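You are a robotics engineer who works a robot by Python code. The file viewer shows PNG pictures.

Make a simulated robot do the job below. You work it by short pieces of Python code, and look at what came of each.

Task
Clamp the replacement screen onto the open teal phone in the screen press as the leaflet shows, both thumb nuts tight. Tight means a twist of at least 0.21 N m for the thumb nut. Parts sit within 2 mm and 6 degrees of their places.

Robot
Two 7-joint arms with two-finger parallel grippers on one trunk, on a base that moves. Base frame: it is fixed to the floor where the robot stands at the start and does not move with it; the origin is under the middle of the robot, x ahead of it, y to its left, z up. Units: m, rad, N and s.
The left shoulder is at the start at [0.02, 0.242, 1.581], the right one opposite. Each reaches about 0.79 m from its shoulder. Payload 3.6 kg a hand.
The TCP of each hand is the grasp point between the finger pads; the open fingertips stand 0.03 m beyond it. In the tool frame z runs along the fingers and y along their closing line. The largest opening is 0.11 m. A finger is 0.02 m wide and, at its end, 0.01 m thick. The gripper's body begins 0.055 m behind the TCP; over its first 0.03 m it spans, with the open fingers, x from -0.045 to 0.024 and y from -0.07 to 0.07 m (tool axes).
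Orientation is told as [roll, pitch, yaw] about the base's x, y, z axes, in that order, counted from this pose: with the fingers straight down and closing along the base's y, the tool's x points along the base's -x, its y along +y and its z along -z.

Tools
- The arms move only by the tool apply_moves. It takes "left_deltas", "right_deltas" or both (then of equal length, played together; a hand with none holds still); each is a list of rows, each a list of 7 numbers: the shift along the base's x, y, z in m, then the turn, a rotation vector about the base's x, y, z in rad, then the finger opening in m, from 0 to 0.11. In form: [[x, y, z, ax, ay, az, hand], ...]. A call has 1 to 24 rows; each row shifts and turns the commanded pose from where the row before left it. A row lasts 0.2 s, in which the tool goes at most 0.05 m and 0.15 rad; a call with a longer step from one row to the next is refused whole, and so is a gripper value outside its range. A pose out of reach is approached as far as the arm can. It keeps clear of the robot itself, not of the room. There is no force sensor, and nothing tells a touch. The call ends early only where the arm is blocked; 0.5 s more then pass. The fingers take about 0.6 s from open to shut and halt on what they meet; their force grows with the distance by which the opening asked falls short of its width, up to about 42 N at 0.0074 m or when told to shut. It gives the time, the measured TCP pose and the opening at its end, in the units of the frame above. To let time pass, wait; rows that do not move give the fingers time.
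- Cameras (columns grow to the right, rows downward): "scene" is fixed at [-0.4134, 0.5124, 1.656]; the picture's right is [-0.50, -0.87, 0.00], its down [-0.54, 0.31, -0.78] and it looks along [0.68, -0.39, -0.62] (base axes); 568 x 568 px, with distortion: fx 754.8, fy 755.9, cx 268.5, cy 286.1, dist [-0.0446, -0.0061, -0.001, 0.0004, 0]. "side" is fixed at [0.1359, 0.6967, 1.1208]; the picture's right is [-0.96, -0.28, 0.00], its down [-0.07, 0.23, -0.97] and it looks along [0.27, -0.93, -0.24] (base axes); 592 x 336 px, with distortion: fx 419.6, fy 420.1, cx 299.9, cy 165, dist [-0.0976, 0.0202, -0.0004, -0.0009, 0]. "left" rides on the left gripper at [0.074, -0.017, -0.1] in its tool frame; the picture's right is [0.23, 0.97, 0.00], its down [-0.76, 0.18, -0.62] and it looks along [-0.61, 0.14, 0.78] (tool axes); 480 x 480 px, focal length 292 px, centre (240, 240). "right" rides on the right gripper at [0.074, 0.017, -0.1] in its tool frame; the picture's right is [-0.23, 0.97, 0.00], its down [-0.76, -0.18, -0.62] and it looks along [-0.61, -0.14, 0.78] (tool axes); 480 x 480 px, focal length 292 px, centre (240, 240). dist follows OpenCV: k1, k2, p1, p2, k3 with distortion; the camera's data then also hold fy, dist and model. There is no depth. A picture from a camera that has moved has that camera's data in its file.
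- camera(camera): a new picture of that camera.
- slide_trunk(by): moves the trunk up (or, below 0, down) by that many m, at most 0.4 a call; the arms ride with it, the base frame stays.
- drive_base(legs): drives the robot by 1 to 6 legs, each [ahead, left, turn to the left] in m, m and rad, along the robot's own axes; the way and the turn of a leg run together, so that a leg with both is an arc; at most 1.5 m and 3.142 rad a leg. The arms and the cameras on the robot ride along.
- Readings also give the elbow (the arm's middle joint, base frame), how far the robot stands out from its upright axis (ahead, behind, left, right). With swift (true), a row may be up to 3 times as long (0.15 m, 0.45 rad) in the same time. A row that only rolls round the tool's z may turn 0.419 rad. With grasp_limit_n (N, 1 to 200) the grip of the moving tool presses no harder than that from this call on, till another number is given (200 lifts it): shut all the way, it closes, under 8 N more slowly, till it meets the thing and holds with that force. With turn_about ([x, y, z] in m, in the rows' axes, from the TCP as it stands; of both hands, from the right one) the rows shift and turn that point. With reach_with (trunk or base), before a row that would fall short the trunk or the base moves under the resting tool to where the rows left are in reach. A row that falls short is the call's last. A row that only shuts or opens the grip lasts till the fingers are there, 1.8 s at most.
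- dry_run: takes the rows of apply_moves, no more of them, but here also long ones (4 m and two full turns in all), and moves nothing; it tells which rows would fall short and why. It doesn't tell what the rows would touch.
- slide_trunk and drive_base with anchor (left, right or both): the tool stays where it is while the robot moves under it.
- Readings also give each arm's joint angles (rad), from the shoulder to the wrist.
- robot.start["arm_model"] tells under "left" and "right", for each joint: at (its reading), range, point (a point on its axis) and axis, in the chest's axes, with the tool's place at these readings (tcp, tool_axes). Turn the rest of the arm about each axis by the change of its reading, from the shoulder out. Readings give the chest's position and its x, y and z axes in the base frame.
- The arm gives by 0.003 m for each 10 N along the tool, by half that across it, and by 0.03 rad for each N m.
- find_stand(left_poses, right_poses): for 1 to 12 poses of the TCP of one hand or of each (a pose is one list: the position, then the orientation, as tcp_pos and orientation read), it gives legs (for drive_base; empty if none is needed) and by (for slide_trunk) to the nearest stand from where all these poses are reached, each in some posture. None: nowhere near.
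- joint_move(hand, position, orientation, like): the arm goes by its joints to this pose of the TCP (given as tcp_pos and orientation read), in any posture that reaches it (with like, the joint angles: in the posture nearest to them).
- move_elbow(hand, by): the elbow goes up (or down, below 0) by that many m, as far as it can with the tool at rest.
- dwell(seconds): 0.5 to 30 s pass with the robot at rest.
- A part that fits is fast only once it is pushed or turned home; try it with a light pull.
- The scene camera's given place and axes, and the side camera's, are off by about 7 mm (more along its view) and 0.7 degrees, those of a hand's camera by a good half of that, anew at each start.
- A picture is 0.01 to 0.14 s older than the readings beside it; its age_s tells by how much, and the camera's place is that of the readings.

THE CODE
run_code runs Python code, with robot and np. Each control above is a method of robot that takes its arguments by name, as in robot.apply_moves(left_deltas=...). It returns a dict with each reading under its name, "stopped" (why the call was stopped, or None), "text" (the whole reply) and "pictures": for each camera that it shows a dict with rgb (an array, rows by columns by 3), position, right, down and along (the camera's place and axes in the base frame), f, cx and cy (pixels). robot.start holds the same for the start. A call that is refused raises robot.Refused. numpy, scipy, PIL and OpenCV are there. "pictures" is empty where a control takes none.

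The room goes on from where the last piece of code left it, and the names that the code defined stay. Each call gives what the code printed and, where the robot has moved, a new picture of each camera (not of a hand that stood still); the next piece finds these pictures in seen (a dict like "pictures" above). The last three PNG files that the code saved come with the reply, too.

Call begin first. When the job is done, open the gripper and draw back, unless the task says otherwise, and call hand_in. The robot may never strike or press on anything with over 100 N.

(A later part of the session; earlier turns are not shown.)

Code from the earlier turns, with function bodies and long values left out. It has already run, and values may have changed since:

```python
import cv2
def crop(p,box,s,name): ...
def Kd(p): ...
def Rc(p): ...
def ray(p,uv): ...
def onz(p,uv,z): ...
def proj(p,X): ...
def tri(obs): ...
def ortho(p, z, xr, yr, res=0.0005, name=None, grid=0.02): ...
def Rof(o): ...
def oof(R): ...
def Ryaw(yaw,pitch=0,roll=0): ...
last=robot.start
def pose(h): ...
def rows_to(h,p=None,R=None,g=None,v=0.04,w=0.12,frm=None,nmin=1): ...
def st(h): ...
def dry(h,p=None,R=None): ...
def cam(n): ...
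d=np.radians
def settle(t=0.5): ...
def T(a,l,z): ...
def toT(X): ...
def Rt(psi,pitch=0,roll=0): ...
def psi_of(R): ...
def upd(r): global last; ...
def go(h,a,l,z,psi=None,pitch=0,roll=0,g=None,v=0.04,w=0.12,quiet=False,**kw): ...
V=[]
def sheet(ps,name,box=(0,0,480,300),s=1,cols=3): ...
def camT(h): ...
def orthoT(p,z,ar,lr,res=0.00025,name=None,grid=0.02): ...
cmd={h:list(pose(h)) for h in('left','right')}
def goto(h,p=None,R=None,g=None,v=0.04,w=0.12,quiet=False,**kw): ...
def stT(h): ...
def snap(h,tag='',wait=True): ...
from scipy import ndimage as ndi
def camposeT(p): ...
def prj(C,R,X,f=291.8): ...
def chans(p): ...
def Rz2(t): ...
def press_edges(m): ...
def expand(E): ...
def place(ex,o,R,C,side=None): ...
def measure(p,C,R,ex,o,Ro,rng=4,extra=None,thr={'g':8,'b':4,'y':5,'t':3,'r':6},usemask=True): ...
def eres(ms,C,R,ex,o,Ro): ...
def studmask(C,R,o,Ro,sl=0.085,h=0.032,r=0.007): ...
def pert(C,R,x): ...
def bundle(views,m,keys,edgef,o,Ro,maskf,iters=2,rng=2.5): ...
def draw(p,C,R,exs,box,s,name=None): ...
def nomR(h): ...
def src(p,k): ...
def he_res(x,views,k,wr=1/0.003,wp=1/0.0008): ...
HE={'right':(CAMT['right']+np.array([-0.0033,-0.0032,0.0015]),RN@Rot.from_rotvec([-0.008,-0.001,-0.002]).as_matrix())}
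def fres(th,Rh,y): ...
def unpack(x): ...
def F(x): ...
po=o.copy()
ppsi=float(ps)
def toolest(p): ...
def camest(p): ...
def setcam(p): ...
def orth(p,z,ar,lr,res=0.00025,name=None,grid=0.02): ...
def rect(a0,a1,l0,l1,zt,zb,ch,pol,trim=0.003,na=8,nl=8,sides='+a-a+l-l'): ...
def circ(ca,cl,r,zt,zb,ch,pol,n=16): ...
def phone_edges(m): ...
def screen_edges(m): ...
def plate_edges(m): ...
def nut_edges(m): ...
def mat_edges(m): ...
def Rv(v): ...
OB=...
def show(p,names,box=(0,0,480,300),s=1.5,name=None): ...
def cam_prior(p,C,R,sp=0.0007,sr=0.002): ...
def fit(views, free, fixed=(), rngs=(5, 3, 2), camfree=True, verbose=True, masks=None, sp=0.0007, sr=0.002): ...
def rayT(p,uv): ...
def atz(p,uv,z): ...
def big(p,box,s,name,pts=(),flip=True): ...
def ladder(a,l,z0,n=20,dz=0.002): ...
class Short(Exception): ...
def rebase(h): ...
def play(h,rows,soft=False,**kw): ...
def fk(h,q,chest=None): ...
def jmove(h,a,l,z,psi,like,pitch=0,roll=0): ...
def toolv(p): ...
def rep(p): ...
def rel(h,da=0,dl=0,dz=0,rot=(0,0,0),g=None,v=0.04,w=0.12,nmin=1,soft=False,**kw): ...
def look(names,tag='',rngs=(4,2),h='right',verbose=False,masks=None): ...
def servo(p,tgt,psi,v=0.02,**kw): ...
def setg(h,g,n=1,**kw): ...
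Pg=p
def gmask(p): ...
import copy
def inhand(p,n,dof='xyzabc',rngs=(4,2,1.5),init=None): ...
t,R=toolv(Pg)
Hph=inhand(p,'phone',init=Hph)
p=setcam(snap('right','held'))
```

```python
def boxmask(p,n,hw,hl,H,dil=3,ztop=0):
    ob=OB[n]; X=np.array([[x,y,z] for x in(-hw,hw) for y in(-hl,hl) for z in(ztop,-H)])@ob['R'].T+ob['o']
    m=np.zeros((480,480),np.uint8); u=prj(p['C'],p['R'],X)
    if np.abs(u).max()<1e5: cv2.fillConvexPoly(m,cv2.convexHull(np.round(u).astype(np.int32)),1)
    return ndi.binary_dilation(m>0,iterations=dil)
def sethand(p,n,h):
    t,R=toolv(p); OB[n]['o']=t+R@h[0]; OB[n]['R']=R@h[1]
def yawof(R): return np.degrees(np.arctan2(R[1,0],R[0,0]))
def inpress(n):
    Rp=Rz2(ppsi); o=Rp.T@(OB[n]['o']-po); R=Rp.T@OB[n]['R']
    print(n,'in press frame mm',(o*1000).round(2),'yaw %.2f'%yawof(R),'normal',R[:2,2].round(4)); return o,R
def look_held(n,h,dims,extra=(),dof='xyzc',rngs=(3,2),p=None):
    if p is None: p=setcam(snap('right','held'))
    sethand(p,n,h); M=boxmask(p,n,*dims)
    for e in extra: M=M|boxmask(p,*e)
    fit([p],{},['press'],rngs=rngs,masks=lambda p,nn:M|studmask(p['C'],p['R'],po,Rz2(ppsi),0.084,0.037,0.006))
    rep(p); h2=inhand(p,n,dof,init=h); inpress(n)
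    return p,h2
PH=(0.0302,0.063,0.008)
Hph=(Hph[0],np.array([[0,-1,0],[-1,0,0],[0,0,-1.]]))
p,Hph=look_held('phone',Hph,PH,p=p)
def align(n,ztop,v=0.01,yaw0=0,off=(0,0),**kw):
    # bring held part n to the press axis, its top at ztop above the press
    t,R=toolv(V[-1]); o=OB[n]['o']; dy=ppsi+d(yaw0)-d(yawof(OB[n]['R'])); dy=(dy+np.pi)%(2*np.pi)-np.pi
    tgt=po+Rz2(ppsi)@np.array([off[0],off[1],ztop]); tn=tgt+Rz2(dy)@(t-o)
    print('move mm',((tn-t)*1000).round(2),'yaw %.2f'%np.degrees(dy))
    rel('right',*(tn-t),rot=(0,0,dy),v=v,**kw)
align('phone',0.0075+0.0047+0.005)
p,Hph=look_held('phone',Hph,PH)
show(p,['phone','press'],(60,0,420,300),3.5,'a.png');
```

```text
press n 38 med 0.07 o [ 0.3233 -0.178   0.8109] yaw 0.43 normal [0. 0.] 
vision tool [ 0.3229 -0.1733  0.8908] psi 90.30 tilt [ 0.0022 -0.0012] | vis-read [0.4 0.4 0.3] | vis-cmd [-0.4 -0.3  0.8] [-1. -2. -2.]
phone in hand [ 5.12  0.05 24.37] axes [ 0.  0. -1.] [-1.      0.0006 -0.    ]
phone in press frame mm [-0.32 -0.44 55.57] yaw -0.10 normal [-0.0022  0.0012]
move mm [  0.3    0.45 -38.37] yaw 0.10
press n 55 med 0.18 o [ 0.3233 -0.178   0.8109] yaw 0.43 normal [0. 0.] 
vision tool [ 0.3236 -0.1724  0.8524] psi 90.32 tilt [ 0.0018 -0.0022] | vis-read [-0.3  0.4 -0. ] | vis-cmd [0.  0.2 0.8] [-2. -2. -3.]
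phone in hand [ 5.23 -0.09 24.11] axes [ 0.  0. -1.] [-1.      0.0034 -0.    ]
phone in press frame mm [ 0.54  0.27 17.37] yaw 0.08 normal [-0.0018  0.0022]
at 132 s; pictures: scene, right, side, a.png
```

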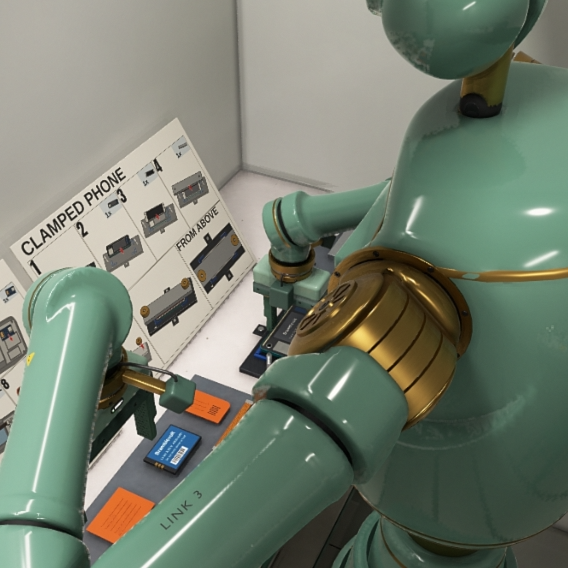

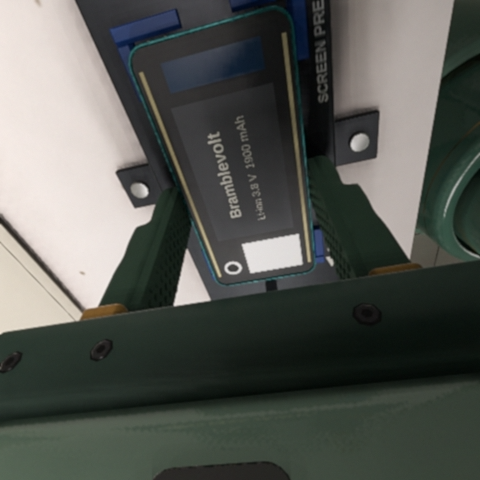

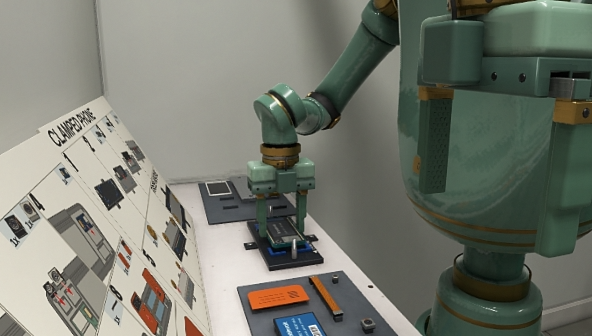

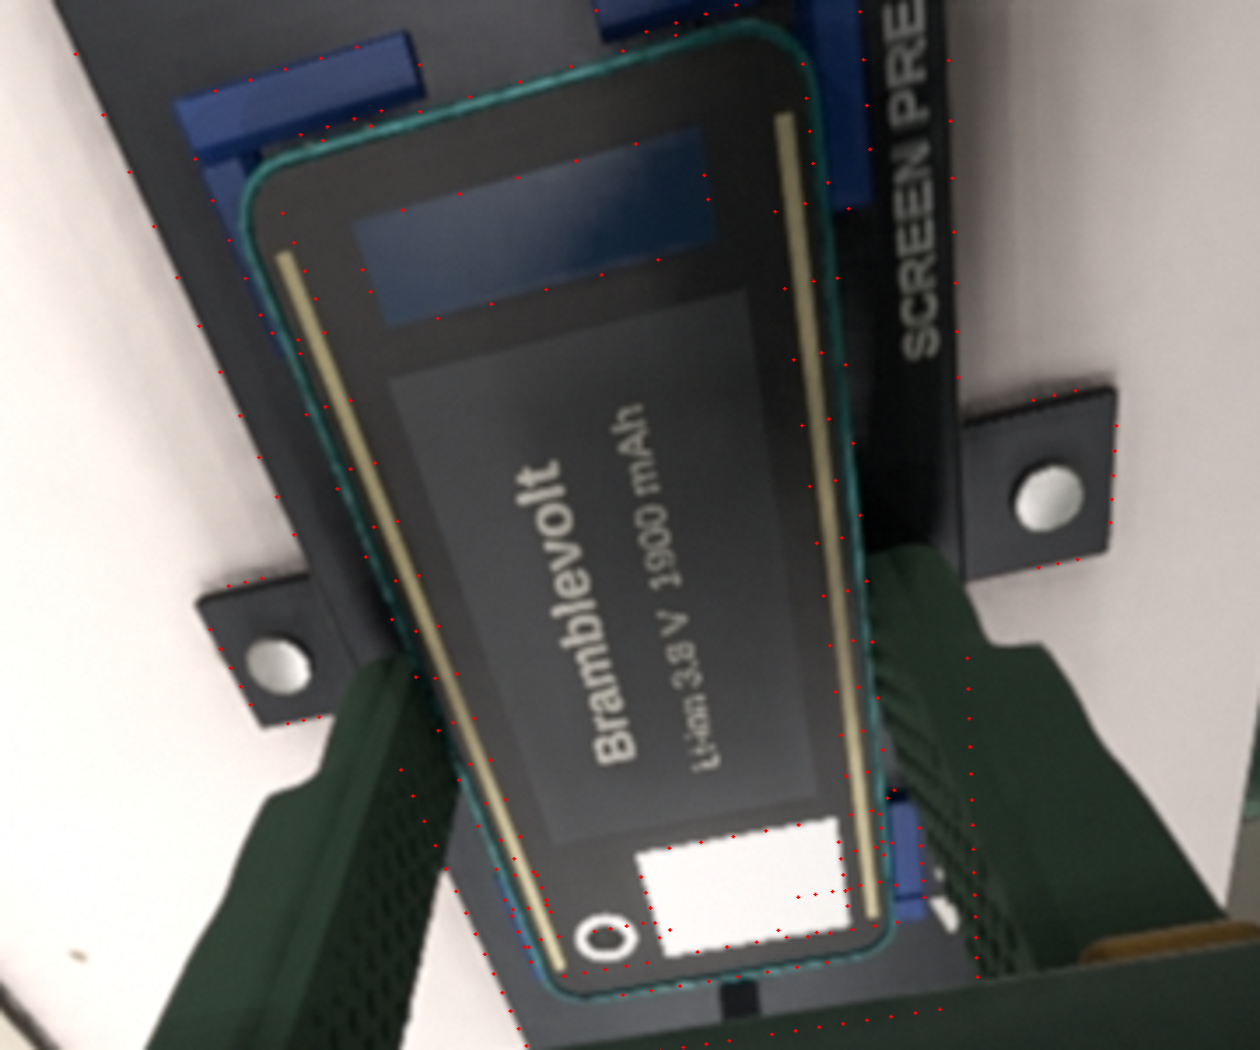

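```python
align('phone',0.0135,v=0.003)
p,Hph=look_held('phone',Hph,PH)
align('phone',0.0095,v=0.002)
p,Hph=look_held('phone',Hph,PH); stT('right')
show(p,[],(60,0,420,300),3.5,'a.png');
```

```text
move mm [-0.53 -0.28 -3.87] yaw -0.08
press n 60 med 0.24 o [ 0.3233 -0.178   0.8109] yaw 0.43 normal [0. 0.] 
vision tool [ 0.3233 -0.1727  0.8486] psi 90.36 tilt [ 0.0032 -0.0016] | vis-read [-0.2  0.   1. ] | vis-cmd [0.2 0.1 0.8] [-2. -3. -1.]
phone in hand [ 5.23 -0.16 24.1 ] axes [ 0.  0. -1.] [-1.     0.005 -0.   ]
phone in press frame mm [ 0.32 -0.02 13.61] yaw 0.21 normal [-0.0032  0.0016]
move mm [-0.3   0.02 -4.11] yaw -0.21
press n 62 med 0.28 o [ 0.3233 -0.178   0.8109] yaw 0.43 normal [0. 0.] 
vision tool [ 0.3228 -0.172   0.8445] psi 90.36 tilt [ 0.0027 -0.003 ] | vis-read [0.8 0.6 0.8] | vis-cmd [0.  0.8 0.9] [-3. -3.  3.]
phone in hand [ 5.38 -0.17 23.91] axes [ 0.  0. -1.] [-1.      0.0056 -0.    ]
phone in press frame mm [-0.2   0.47  9.71] yaw 0.25 normal [-0.0026  0.003 ]
right T [ 0.3223 -0.1724  0.8431] psi 90.36 err mm [-0.5  0.5 -0.5] mrad [-1. -3.  3.] g 0.0582 q [0.461, 0.637, -0.935, 2.086, 1.426, -2.157, 0.213] elb [ 0.16 -0.41  1.01] t 135.0
at 135 s; pictures: scene, right, side, a.png
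```

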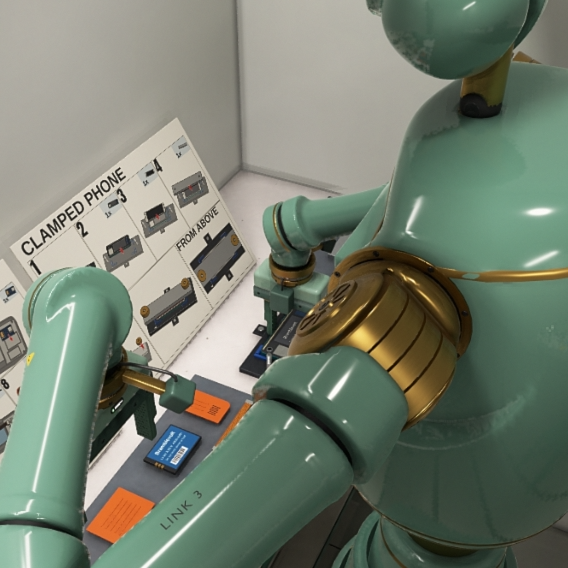

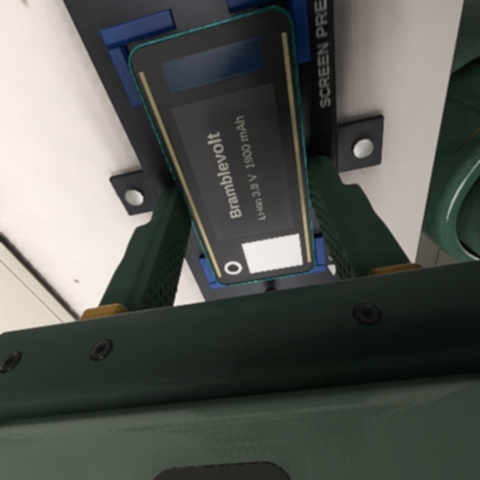

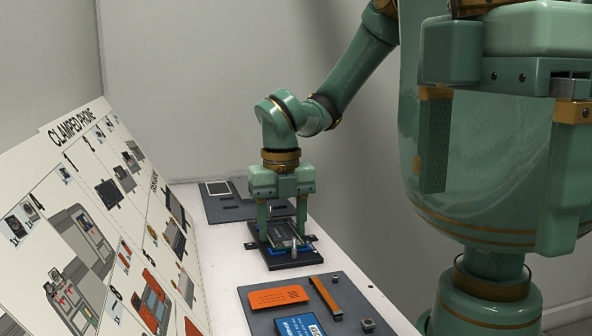

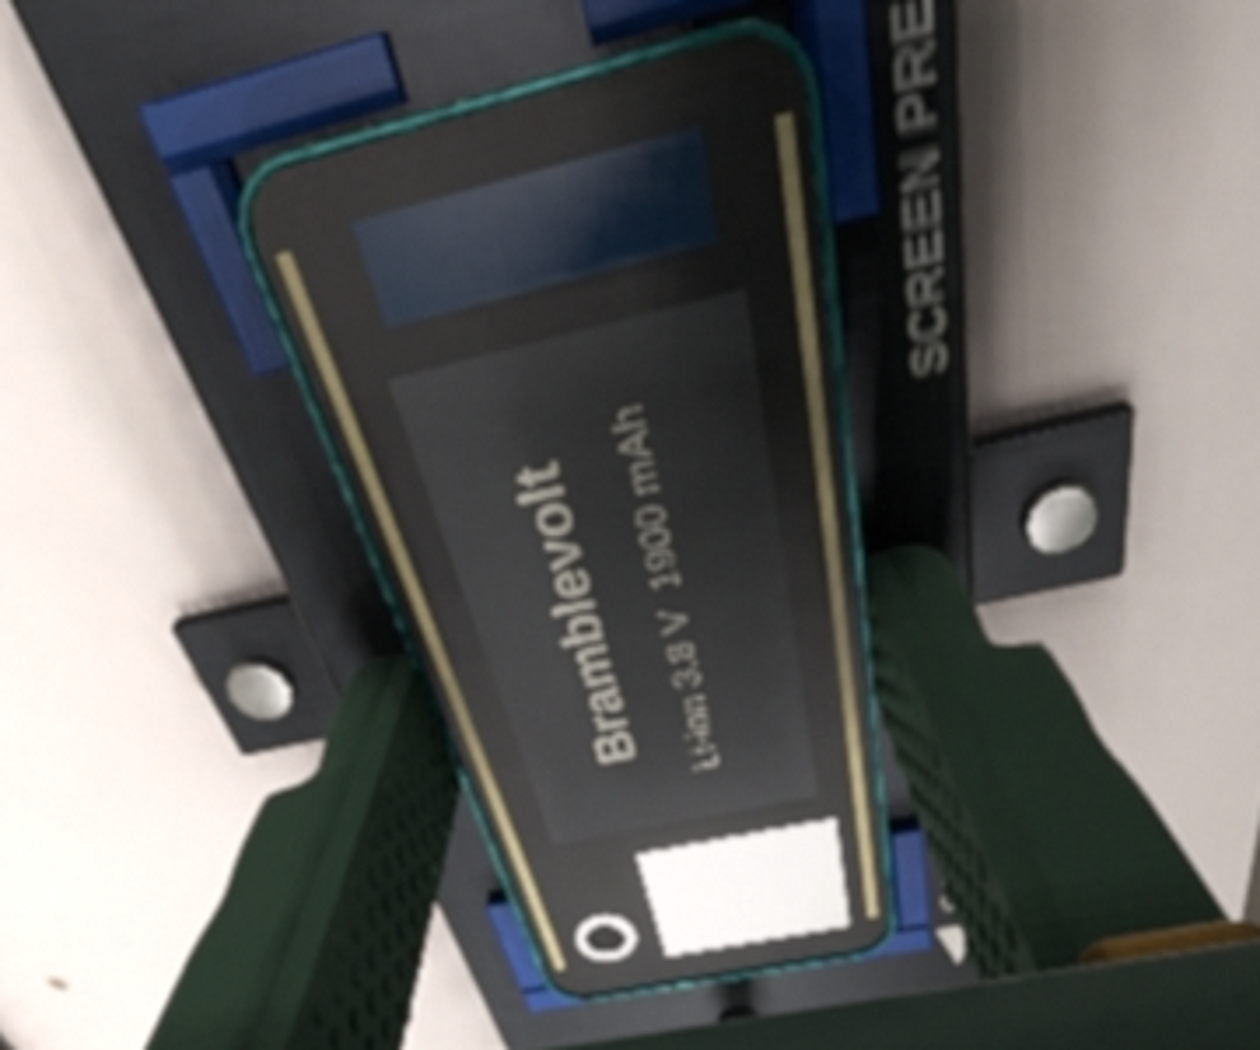

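```python
rel('right',dl=-0.0004,dz=-0.0015); p,Hph=look_held('phone',Hph,PH)
for k in range(2):
    rel('right',dz=-0.001); p,Hph=look_held('phone',Hph,PH)
stT('right')
```

```text
press n 63 med 0.26 o [ 0.3233 -0.178   0.8109] yaw 0.43 normal [0. 0.] 
vision tool [ 0.323  -0.1727  0.8424] psi 90.37 tilt [ 0.0042 -0.0026] | vis-read [-0.   0.3  0.2] | vis-cmd [0.2 0.5 0.2] [-3. -4.  3.]
phone in hand [ 5.3  -0.18 23.99] axes [ 0.  0. -1.] [-1.      0.0052 -0.    ]
phone in press frame mm [ 0.01 -0.11  7.49] yaw 0.24 normal [-0.0042  0.0027]
press n 63 med 0.27 o [ 0.3233 -0.178   0.8109] yaw 0.43 normal [0. 0.] 
vision tool [ 0.3232 -0.1727  0.8417] psi 90.37 tilt [ 0.0036 -0.0018] | vis-read [-0.3 -0.3  0.3] | vis-cmd [0.5 0.5 0.6] [-2. -4.  3.]
phone in hand [ 5.24 -0.18 24.02] axes [ 0.  0. -1.] [-1.     0.005 -0.   ]
phone in press frame mm [0.27 0.   6.83] yaw 0.23 normal [-0.0036  0.0019]
press n 63 med 0.28 o [ 0.3233 -0.178   0.8109] yaw 0.43 normal [0. 0.] 
vision tool [ 0.3231 -0.1731  0.841 ] psi 90.35 tilt [ 0.0004 -0.0004] | vis-read [0.1 0.2 1.2] | vis-cmd [0.3 0.1 0.9] [-0. -0.  2.]
phone in hand [ 5.34 -0.18 23.94] axes [ 0.  0. -1.] [-1.      0.0053 -0.    ]
phone in press frame mm [ 0.05 -0.48  6.21] yaw 0.22 normal [-0.0004  0.0004]
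right T [ 0.3224 -0.1733  0.8394] psi 90.30 err mm [-0.3 -0.1 -0.7] mrad [ 1. -1.  2.] g 0.0582 q [0.442, 0.63, -0.916, 2.077, 1.412, -2.154, 0.19] elb [ 0.16 -0.41  1.01] t 137.9
at 138 s; pictures: scene, right, side
```

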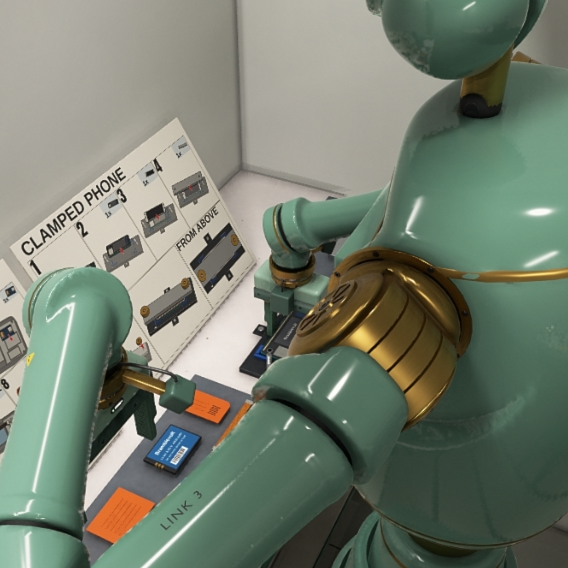

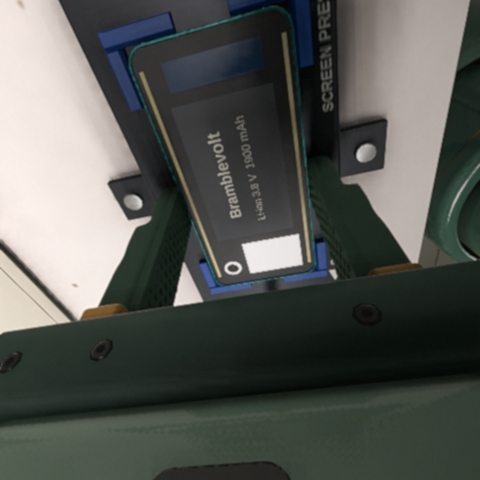

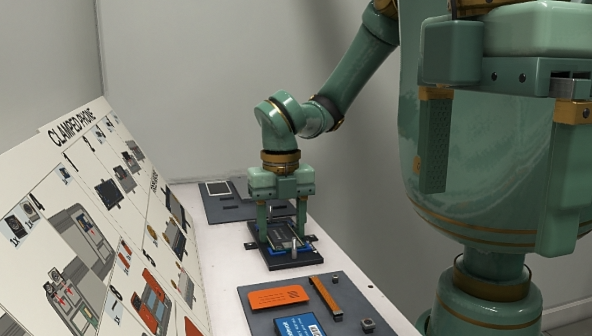

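```python
def blob(p,X,r_px=14,ch='g'):
    u=prj(p['C'],p['R'],np.array(X)); im=chans(p)[ch]; x0,y0=int(round(u[0])),int(round(u[1]))
    yy,xx=np.mgrid[y0-r_px:y0+r_px+1,x0-r_px:x0+r_px+1]; w=im[yy,xx].copy()
    rr=np.hypot(xx-u[0],yy-u[1]); bg=np.median(w[(rr>r_px-2)&(rr<r_px)]); fg=np.percentile(w[rr<r_px*0.5],30)
    w=np.clip((w-bg-0.25*(fg-bg))/(0.5*(fg-bg)),0,1)*(rr<r_px-1)
    return np.array([(w*xx).sum(),(w*yy).sum()])/w.sum()
def bolts(p):
    return [blob(p,po+Rz2(ppsi)@np.array([s*0.0572,0,-0.005]),r) for s,r in((1,13),(-1,15))]
rel('right',dz=-0.001); p,Hph=look_held('phone',Hph,PH)
for q in V[-7:]:
    b=bolts(q); print(toT(q['cp'])[2].round(4),toT(q['tp'])[2].round(4),b[0].round(2),b[1].round(2),np.linalg.norm(b[0]-b[1]).round(2),fk('right',q['q'],q['chest'])[0])
```

```text
press n 64 med 0.29 o [ 0.3233 -0.178   0.8109] yaw 0.43 normal [0. 0.] 
vision tool [ 0.3231 -0.1731  0.841 ] psi 90.36 tilt [ 0.0003 -0.0005] | vis-read [0.1 0.2 1.2] | vis-cmd [0.3 0.1 1.9] [-1. -0.  3.]
phone in hand [ 5.36 -0.2  23.9 ] axes [ 0.  0. -1.] [-1.      0.0053 -0.    ]
phone in press frame mm [ 0.05 -0.52  6.24] yaw 0.23 normal [-0.0003  0.0005]
0.8516 0.8516 [139.4  190.07] [358.96 142.15] 224.73 [ 0.3227 -0.1725  0.8504]
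0.8478 0.8469 [137.55 194.31] [360.94 146.02] 228.55 [ 0.3229 -0.1735  0.8467]
0.8436 0.8431 [133.94 197.27] [362.44 148.15] 233.71 [ 0.3221 -0.1724  0.8428]
0.8421 0.8422 [133.67 200.36] [364.54 151.33] 236.01 [ 0.3219 -0.1736  0.84  ]
0.8411 0.8422 [133.85 200.97] [365.59 151.61] 236.93 [ 0.3221 -0.1728  0.84  ]
0.8401 0.8394 [132.95 201.92] [365.3  152.72] 237.5 [ 0.3226 -0.1734  0.8395]
0.8391 0.8394 [132.95 201.93] [365.23 152.81] 237.41 [ 0.3228 -0.1735  0.8395]
at 139 s; pictures: scene, side
```

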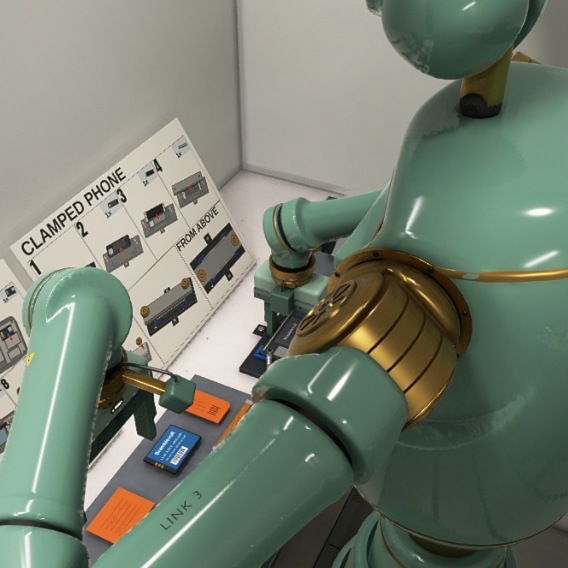

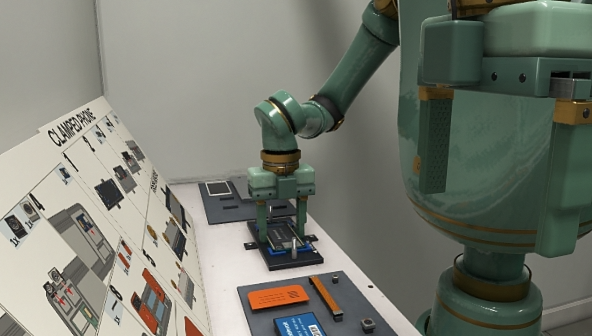

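```python
rel('right',dz=0.0015)
setg('right',0.070); 
rel('right',dz=0.05,v=0.015)
PHV=[setcam(snap('right','phone_in'))]
go('right',0.3233,-0.178,0.90,45,g=0.11); PHV.append(setcam(snap('right','phone_in')))
go('right',0.3233,-0.178,0.90,0); PHV.append(setcam(snap('right','phone_in')))
def pmask(p,n):
    M=studmask(p['C'],p['R'],po,Rz2(ppsi),0.084,0.037,0.006)
    return (M|boxmask(p,'phone',*PH)) if n=='press' else M
fit(PHV,{'phone':('xyzabc',[])},['press'],rngs=(3,2),masks=pmask); inpress('phone')
show(PHV[2],['phone','press'],(40,0,460,260),3.4,'a.png');
```

```text
grip 0.0702
right T [ 0.3235 -0.1764  0.8989] psi 44.75 err mm [ 0.2  1.6 -1.1] mrad [ 1.  2. -4.] g 0.1101 q [0.618, 0.709, -0.979, 2.21, 1.677, -2.281, 1.203] elb [ 0.19 -0.43  1.04] t 143.2
right T [ 0.323  -0.1763  0.8991] psi -0.40 err mm [-0.3  1.7 -0.9] mrad [ 0.  2. -7.] g 0.1101 q [0.646, 0.721, -1.014, 2.21, 1.672, -2.251, 1.991] elb [ 0.19 -0.43  1.05] t 145.5
phone n 355 med 0.24 o [ 0.323  -0.1782  0.8168] yaw 0.48 normal [-0.017 -0.012] 
press n 374 med 0.20 o [ 0.3233 -0.178   0.8109] yaw 0.43 normal [0. 0.] 
phone in press frame mm [-0.29 -0.23  5.91] yaw 0.05 normal [-0.0174 -0.0119]
at 146 s; pictures: scene, right, side, a.png
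```

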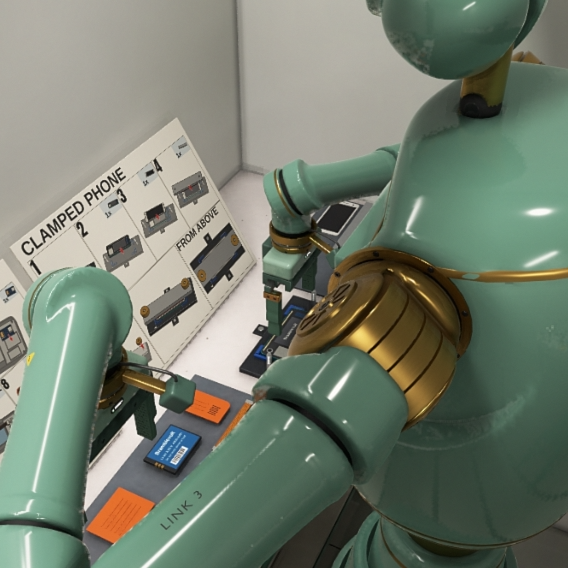

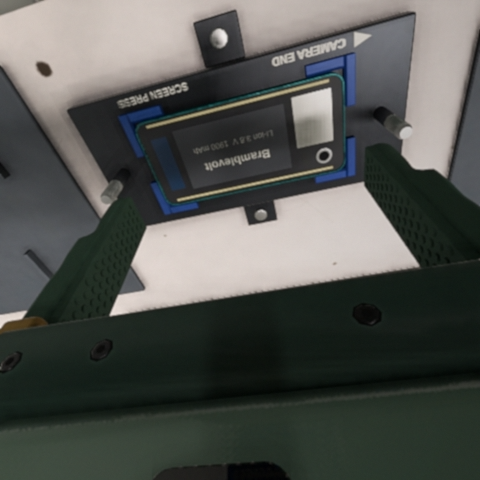

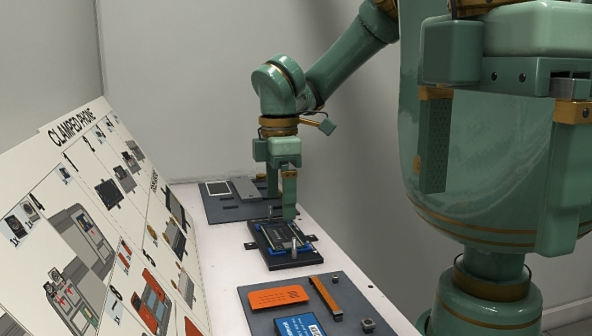

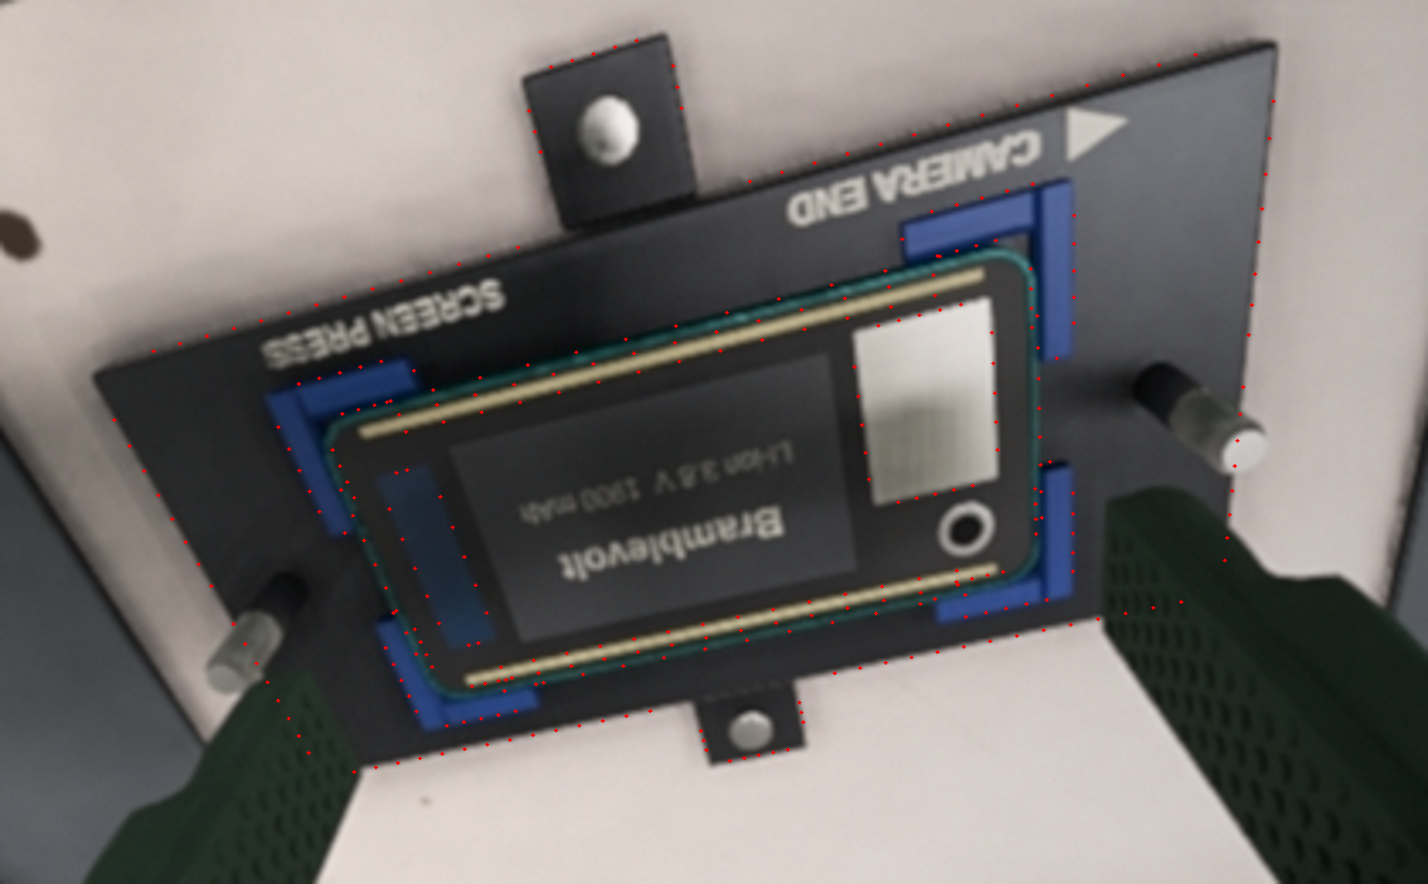

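```python
PHONE_SEAT=copy.deepcopy({k:OB['phone'][k] for k in('o','R')})
go('right',0.335,-0.30,0.92,30,quiet=True)
go('right',0.336,-0.50,0.91,90.4,g=0.062)
p=look(['plate','screen','mat','nutA'],verbose=True)
dry('right',T(0.49,-0.50,0.84),Rt(90));
```

```text
right T [ 0.3376 -0.5019  0.9096] psi 90.30 err mm [ 1.6 -1.9 -0.4] mrad [ 3.  1. -2.] g 0.0619 q [0.026, 1.457, -0.326, 1.819, 1.77, -1.449, -0.873] elb [ 0.07 -0.55  1.2 ] t 150.2
plate n 66 med 0.18 o [ 0.3358 -0.5036  0.8172] yaw 0.47 normal [-0.002  0.001] 
screen n 74 med 0.09 o [ 0.3998 -0.5381  0.8082] yaw -179.40 normal [0.003 0.003] 
mat n 24 med 0.07 o [ 0.3474 -0.4562  0.8045] yaw 0.44 normal [0.    0.001] 
nutA n 0 med -1.00 o [ 0.276  -0.4315  0.8201] yaw 0.00 normal [0. 0.] 
vision tool [ 0.3368 -0.5024  0.9097] psi 90.51 tilt [-0.0025 -0.0017] | vis-read [-0.4  0.5  0.1] | vis-cmd [ 0.8 -2.4 -0.3] [-2.  2.  2.]
every row is in reach
at 151 s; pictures: scene, right, side
```

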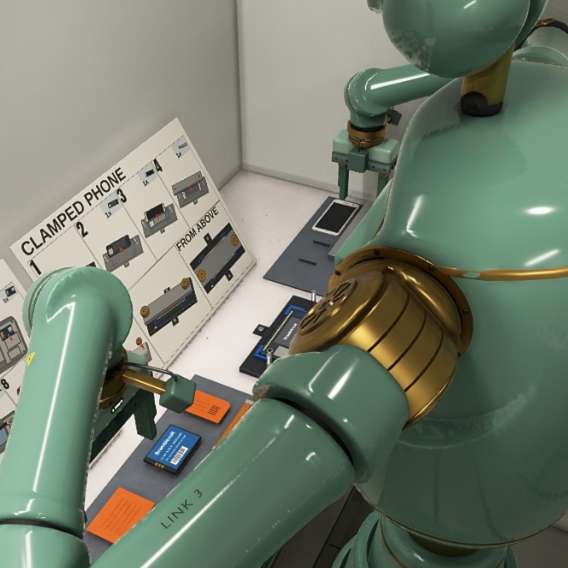

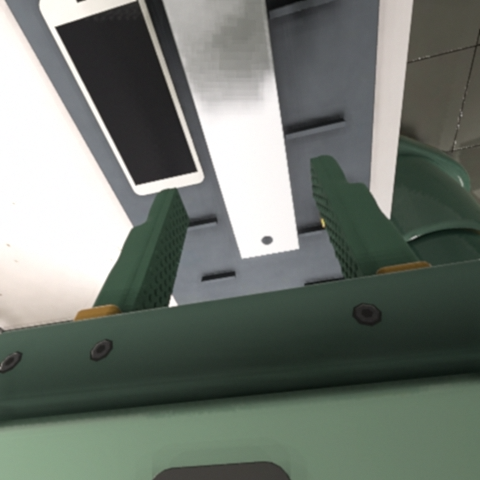

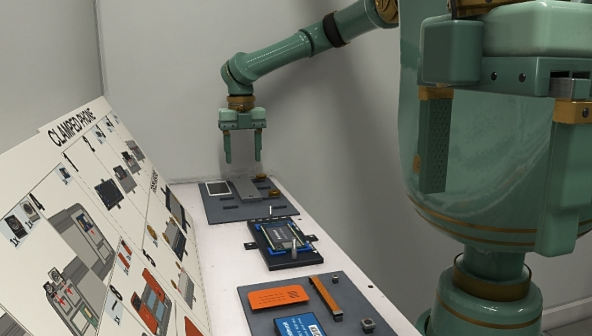

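```python
servo(p,[0.3359,-0.514,0.856],90.47,v=0.02,g=0.057)
p=look(['plate','screen','mat'])
servo(p,[0.3359,-0.514,0.8408],90.47,v=0.005)
p=look(['plate','screen','mat'])
show(p,[],(60,0,420,300),3.5,'a.png');
```

```text
vision tool [ 0.3358 -0.5128  0.8567] psi 90.48 tilt [-0.0042 -0.0007] | vis-read [-0.8  0.7  0.1] | vis-cmd [ 0.8 -1.2  0.4] [-2.  7.  2.]
vision tool [ 0.3349 -0.513   0.8411] psi 90.53 tilt [0.0026 0.0042] | vis-read [0.2 0.9 0.2] | vis-cmd [-0.2 -0.2  0.7] [2. 4. 3.]
at 154 s; pictures: scene, right, side, a.png
```

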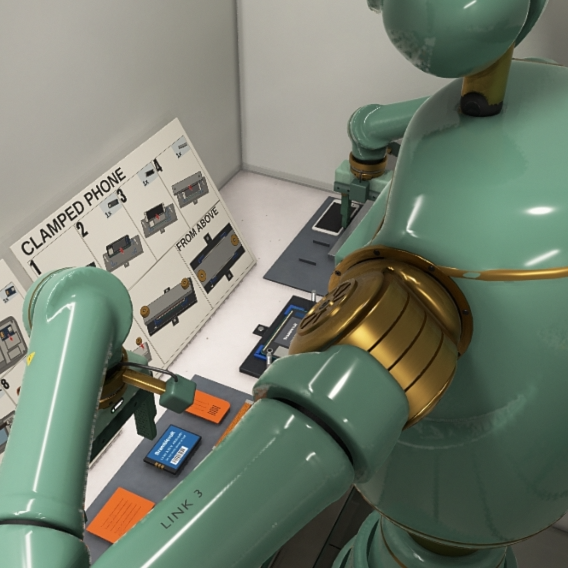

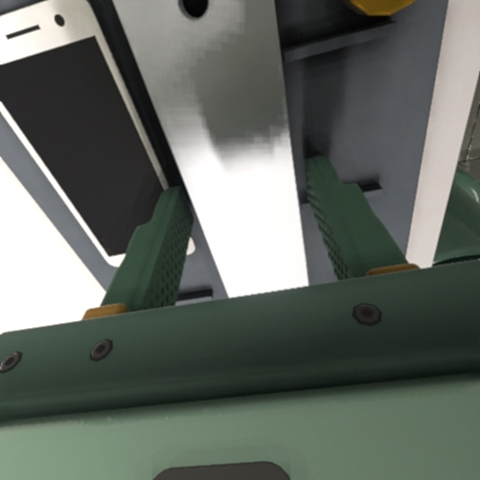

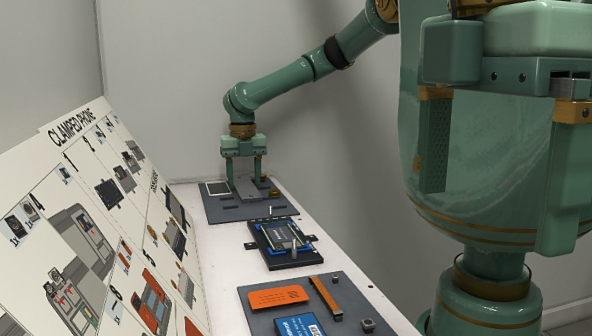

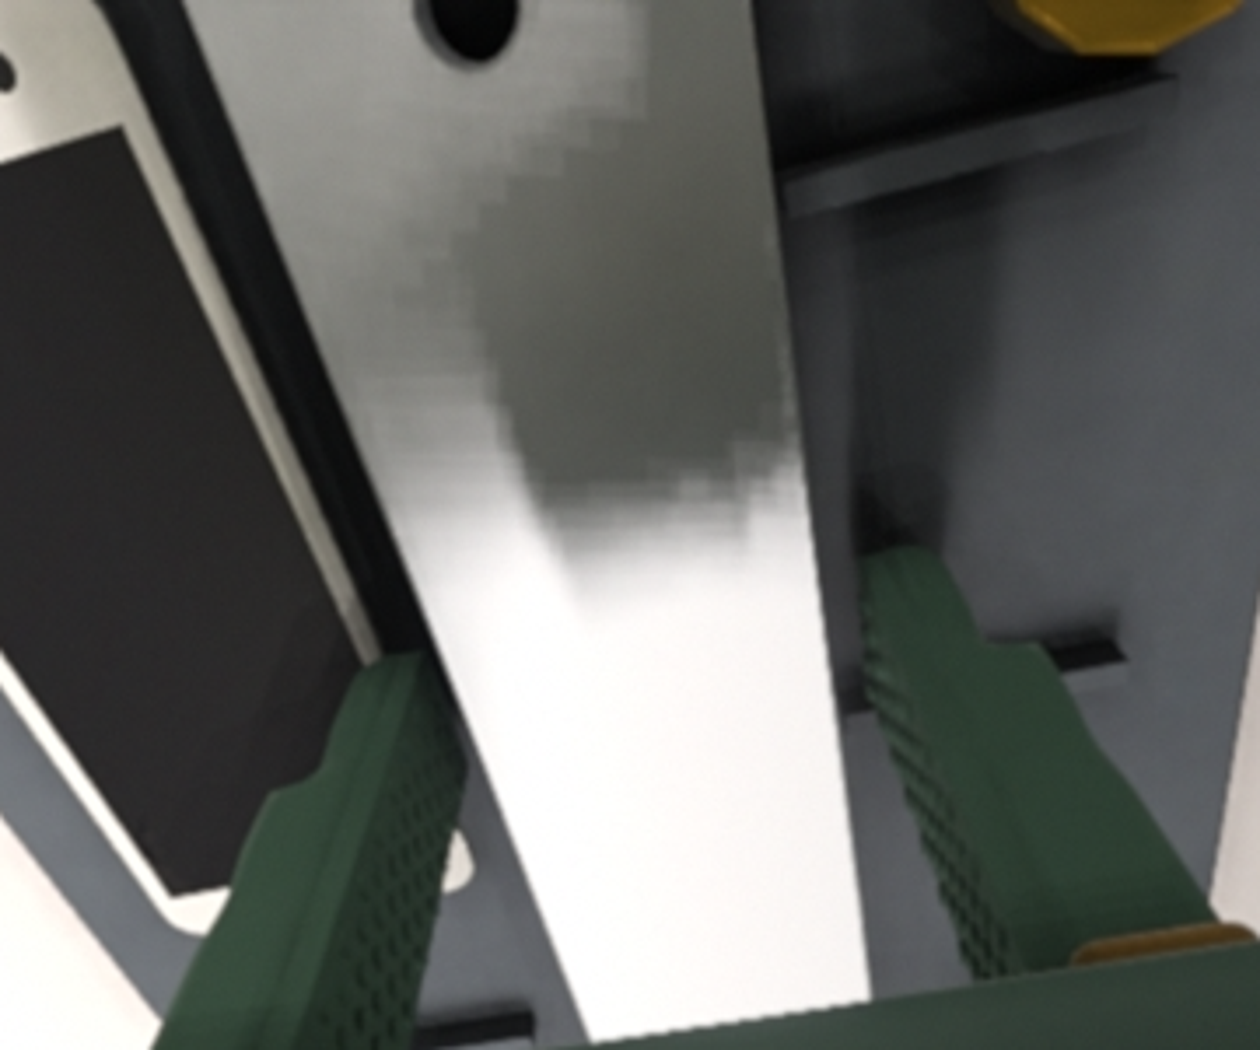

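```python
rel('right',da=0.0008,dz=-0.0004)
setg('right',0.0,grasp_limit_n=40)
p=look(['screen','mat']); t,R=toolv(p); Hpl=(R.T@(OB['plate']['o']-t),R.T@OB['plate']['R']); print(Hpl); PLg=p
rel('right',dz=0.012,v=0.004)
p=setcam(snap('right','held')); Hpl=inhand(p,'plate',init=Hpl); stT('right')
```

```text
grip 0.0497
vision tool [ 0.3359 -0.5124  0.8401] psi 90.49 tilt [0.0015 0.0029] | vis-read [ 0.2  0.7 -0. ] | vis-cmd [0.  0.4 0.1] [1. 5. 3.]
(array([-0.0088,  0.0001,  0.0229]), array([[ 0.0004, -1.    , -0.0037],
       [-1.    , -0.0004,  0.0005],
       [-0.0005,  0.0037, -1.    ]]))
plate in hand [-8.49  0.05 23.28] axes [-0.0081  0.0107 -0.9999] [-1.     -0.0014  0.0081]
right T [ 0.3369 -0.5115  0.8511] psi 90.42 err mm [ 0.9  1.3 -0.9] mrad [2. 5. 1.] g 0.0497 q [0.052, 1.293, -0.374, 1.679, 1.637, -1.419, -0.967] elb [ 0.07 -0.54  1.16] t 158.5
at 159 s; pictures: scene, right, side
```

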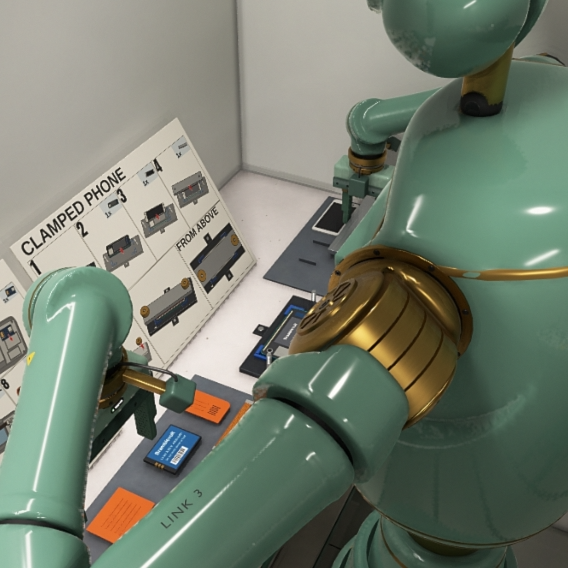

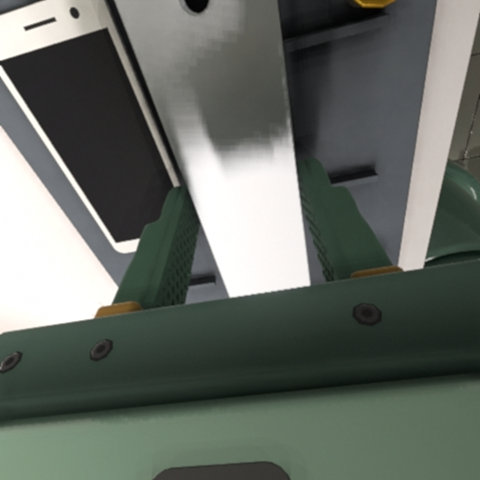

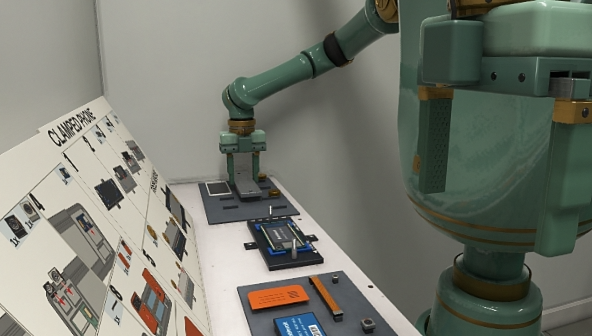

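```python
rel('right',dz=0.02,v=0.01)
go('right',0.487,-0.50,0.872,90.4,v=0.02)
go('right',0.487,-0.50,0.841,90.4,v=0.008)
p=look(['screen','mat'],verbose=True); Hpl=inhand(p,'plate',init=Hpl); stT('right')
```

```text
right T [ 0.4858 -0.4989  0.8712] psi 90.47 err mm [-1.2  1.1 -0.8] mrad [ 2. -2.  1.] g 0.0497 q [0.74, 0.845, -0.545, 1.124, 1.555, -1.845, -1.023] elb [ 0.2  -0.47  1.09] t 161.6
right T [ 0.4854 -0.4999  0.8401] psi 90.47 err mm [-1.6  0.1 -0.9] mrad [ 2. -4.  1.] g 0.0497 q [0.726, 0.798, -0.55, 1.028, 1.48, -1.742, -1.114] elb [ 0.2  -0.46  1.08] t 162.7
screen n 36 med 0.16 o [ 0.3998 -0.5381  0.8082] yaw -179.40 normal [0.003 0.003] 
mat n 3 med 1.53 o [ 0.3474 -0.4562  0.8045] yaw 0.44 normal [0.    0.001] 
vision tool [ 0.4857 -0.5004  0.8402] psi 90.42 tilt [0.0034 0.0034] | vis-read [0.2 0.5 0.3] | vis-cmd [-1.3 -0.4 -0.8] [ 3. -3.  0.]
plate in hand [-8.53 -0.05 25.35] axes [-0.0166  0.0253 -0.9995] [-0.9999  0.0006  0.0166]
right T [ 0.4855 -0.4999  0.8404] psi 90.47 err mm [-1.5  0.1 -0.6] mrad [ 2. -4.  1.] g 0.0497 q [0.726, 0.799, -0.55, 1.03, 1.48, -1.744, -1.114] elb [ 0.2  -0.46  1.08] t 163.2
at 163 s; pictures: scene, right, side
```

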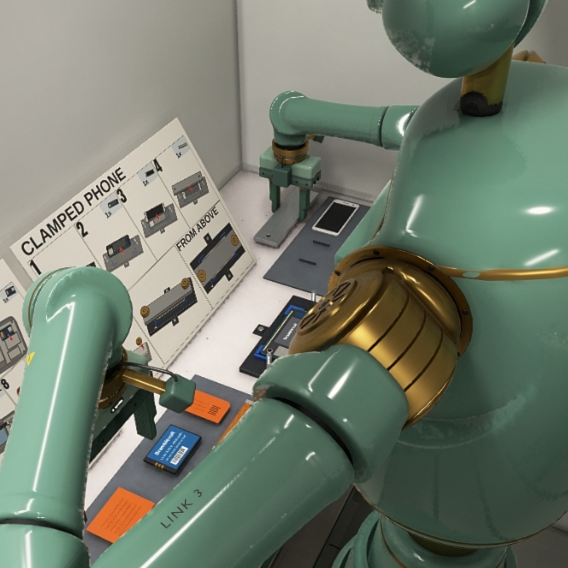

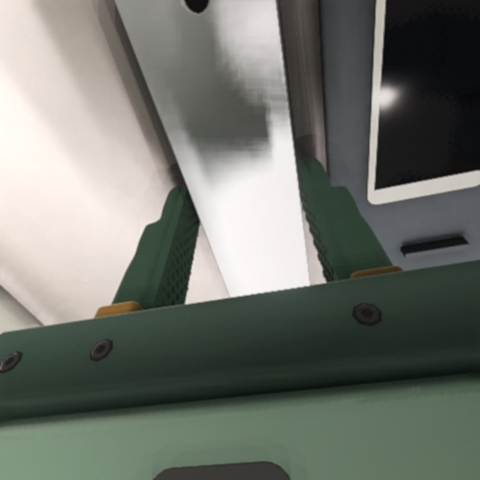

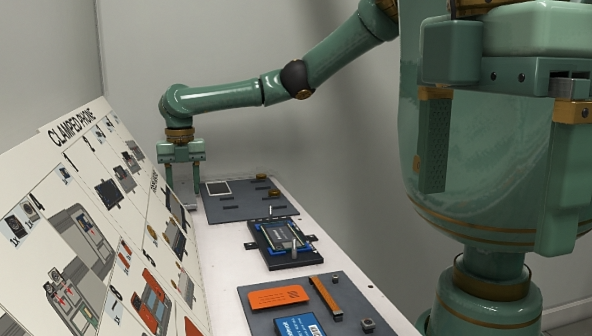

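```python
def flow(p1,p2,box,mode=cv2.MOTION_TRANSLATION):
    a=chans(p1)['g'];b=chans(p2)['g']; x0,y0,x1,y1=box
    W=np.array([[1,0,x0],[0,1,y0]],np.float32)
    try:
        cc,W=cv2.findTransformECC(a[y0:y1,x0:x1].copy(),b,W,mode,(3,100,1e-6),None,3)
    except cv2.error: return np.array([np.nan,np.nan])
    return W[:,2]-[x0,y0]
def touchdown(box,step=0.001,nmax=8,thr=0.3,first=0):
    p0=snap('right','td')
    for k in range(nmax):
        rel('right',dz=-step); p1=snap('right','td'); f=flow(p0,p1,box)
        print(k,'cmd z %.4f'%cmd['right'][0][2],'read z %.4f'%p1['tp'][2],'flow',f.round(2)); p0=p1
        if np.linalg.norm(f)<thr and k>=first: return True
    return False
rel('right',dz=-0.002)
touchdown((355,170,420,225),nmax=5)
```

```text
0 cmd z 0.8380 read z 0.8359 flow [1.88 1.57]
1 cmd z 0.8370 read z 0.8356 flow [1.08 0.44]
2 cmd z 0.8360 read z 0.8348 flow [1.6  1.04]
3 cmd z 0.8350 read z 0.8348 flow [-1.16  1.  ]
4 cmd z 0.8340 read z 0.8352 flow [-0.2  -0.78]
at 169 s; pictures: scene, right, side
```

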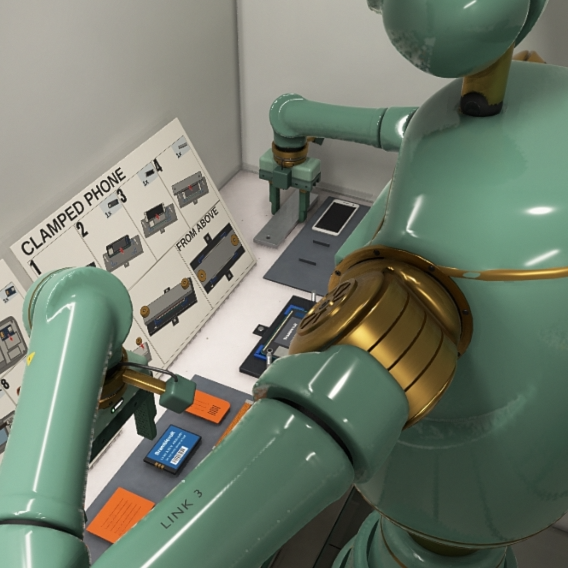

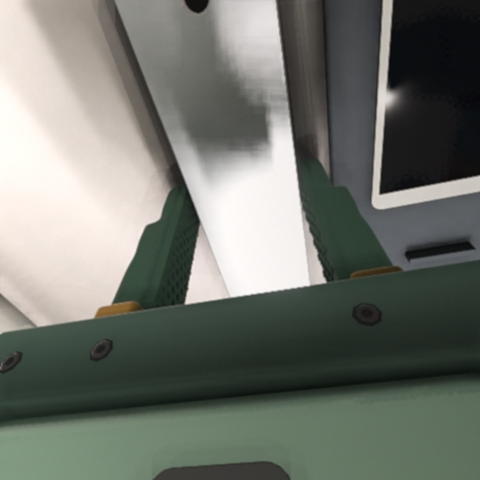

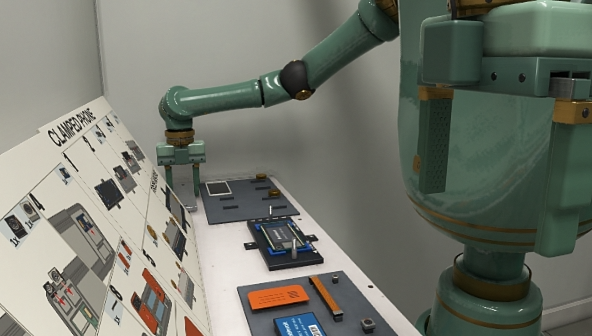

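```python
rel('right',dz=0.0018)
setg('right',0.064)
rel('right',dz=0.06,v=0.02)
go('right',0.42,-0.49,0.92,0,quiet=True,g=0.08); PL1=setcam(snap('right','plate_aside'))
go('right',0.40,-0.52,0.90,-89.4,g=0.07)
p=look(['screen','mat','nutB'],verbose=True)
orth(PL1,0.813,(0.34,0.54),(-0.64,-0.36),0.0003,'a.png');
```

```text
grip 0.0641
right T [ 0.4001 -0.5212  0.8982] psi -89.95 err mm [ 0.1 -1.2 -1.8] mrad [  3.   3. -10.] g 0.0702 q [0.504, 1.232, -0.604, 1.527, 1.772, -1.672, 2.211] elb [ 0.12 -0.53  1.15] t 178.0
screen n 88 med 0.06 o [ 0.3998 -0.5381  0.8082] yaw -179.40 normal [0.003 0.003] 
mat n 36 med 0.12 o [ 0.3474 -0.4562  0.8045] yaw 0.44 normal [0.    0.001] 
nutB n 2 med 0.25 o [ 0.2766 -0.5855  0.8201] yaw 0.00 normal [0. 0.] 
vision tool [ 0.3998 -0.5218  0.8992] psi -89.65 tilt [-0.0029  0.0029] | vis-read [-0.6 -0.2  0.7] | vis-cmd [-0.2 -1.8 -0.8] [ 3.  3. -4.]
at 179 s; pictures: scene, right, side, a.png
```

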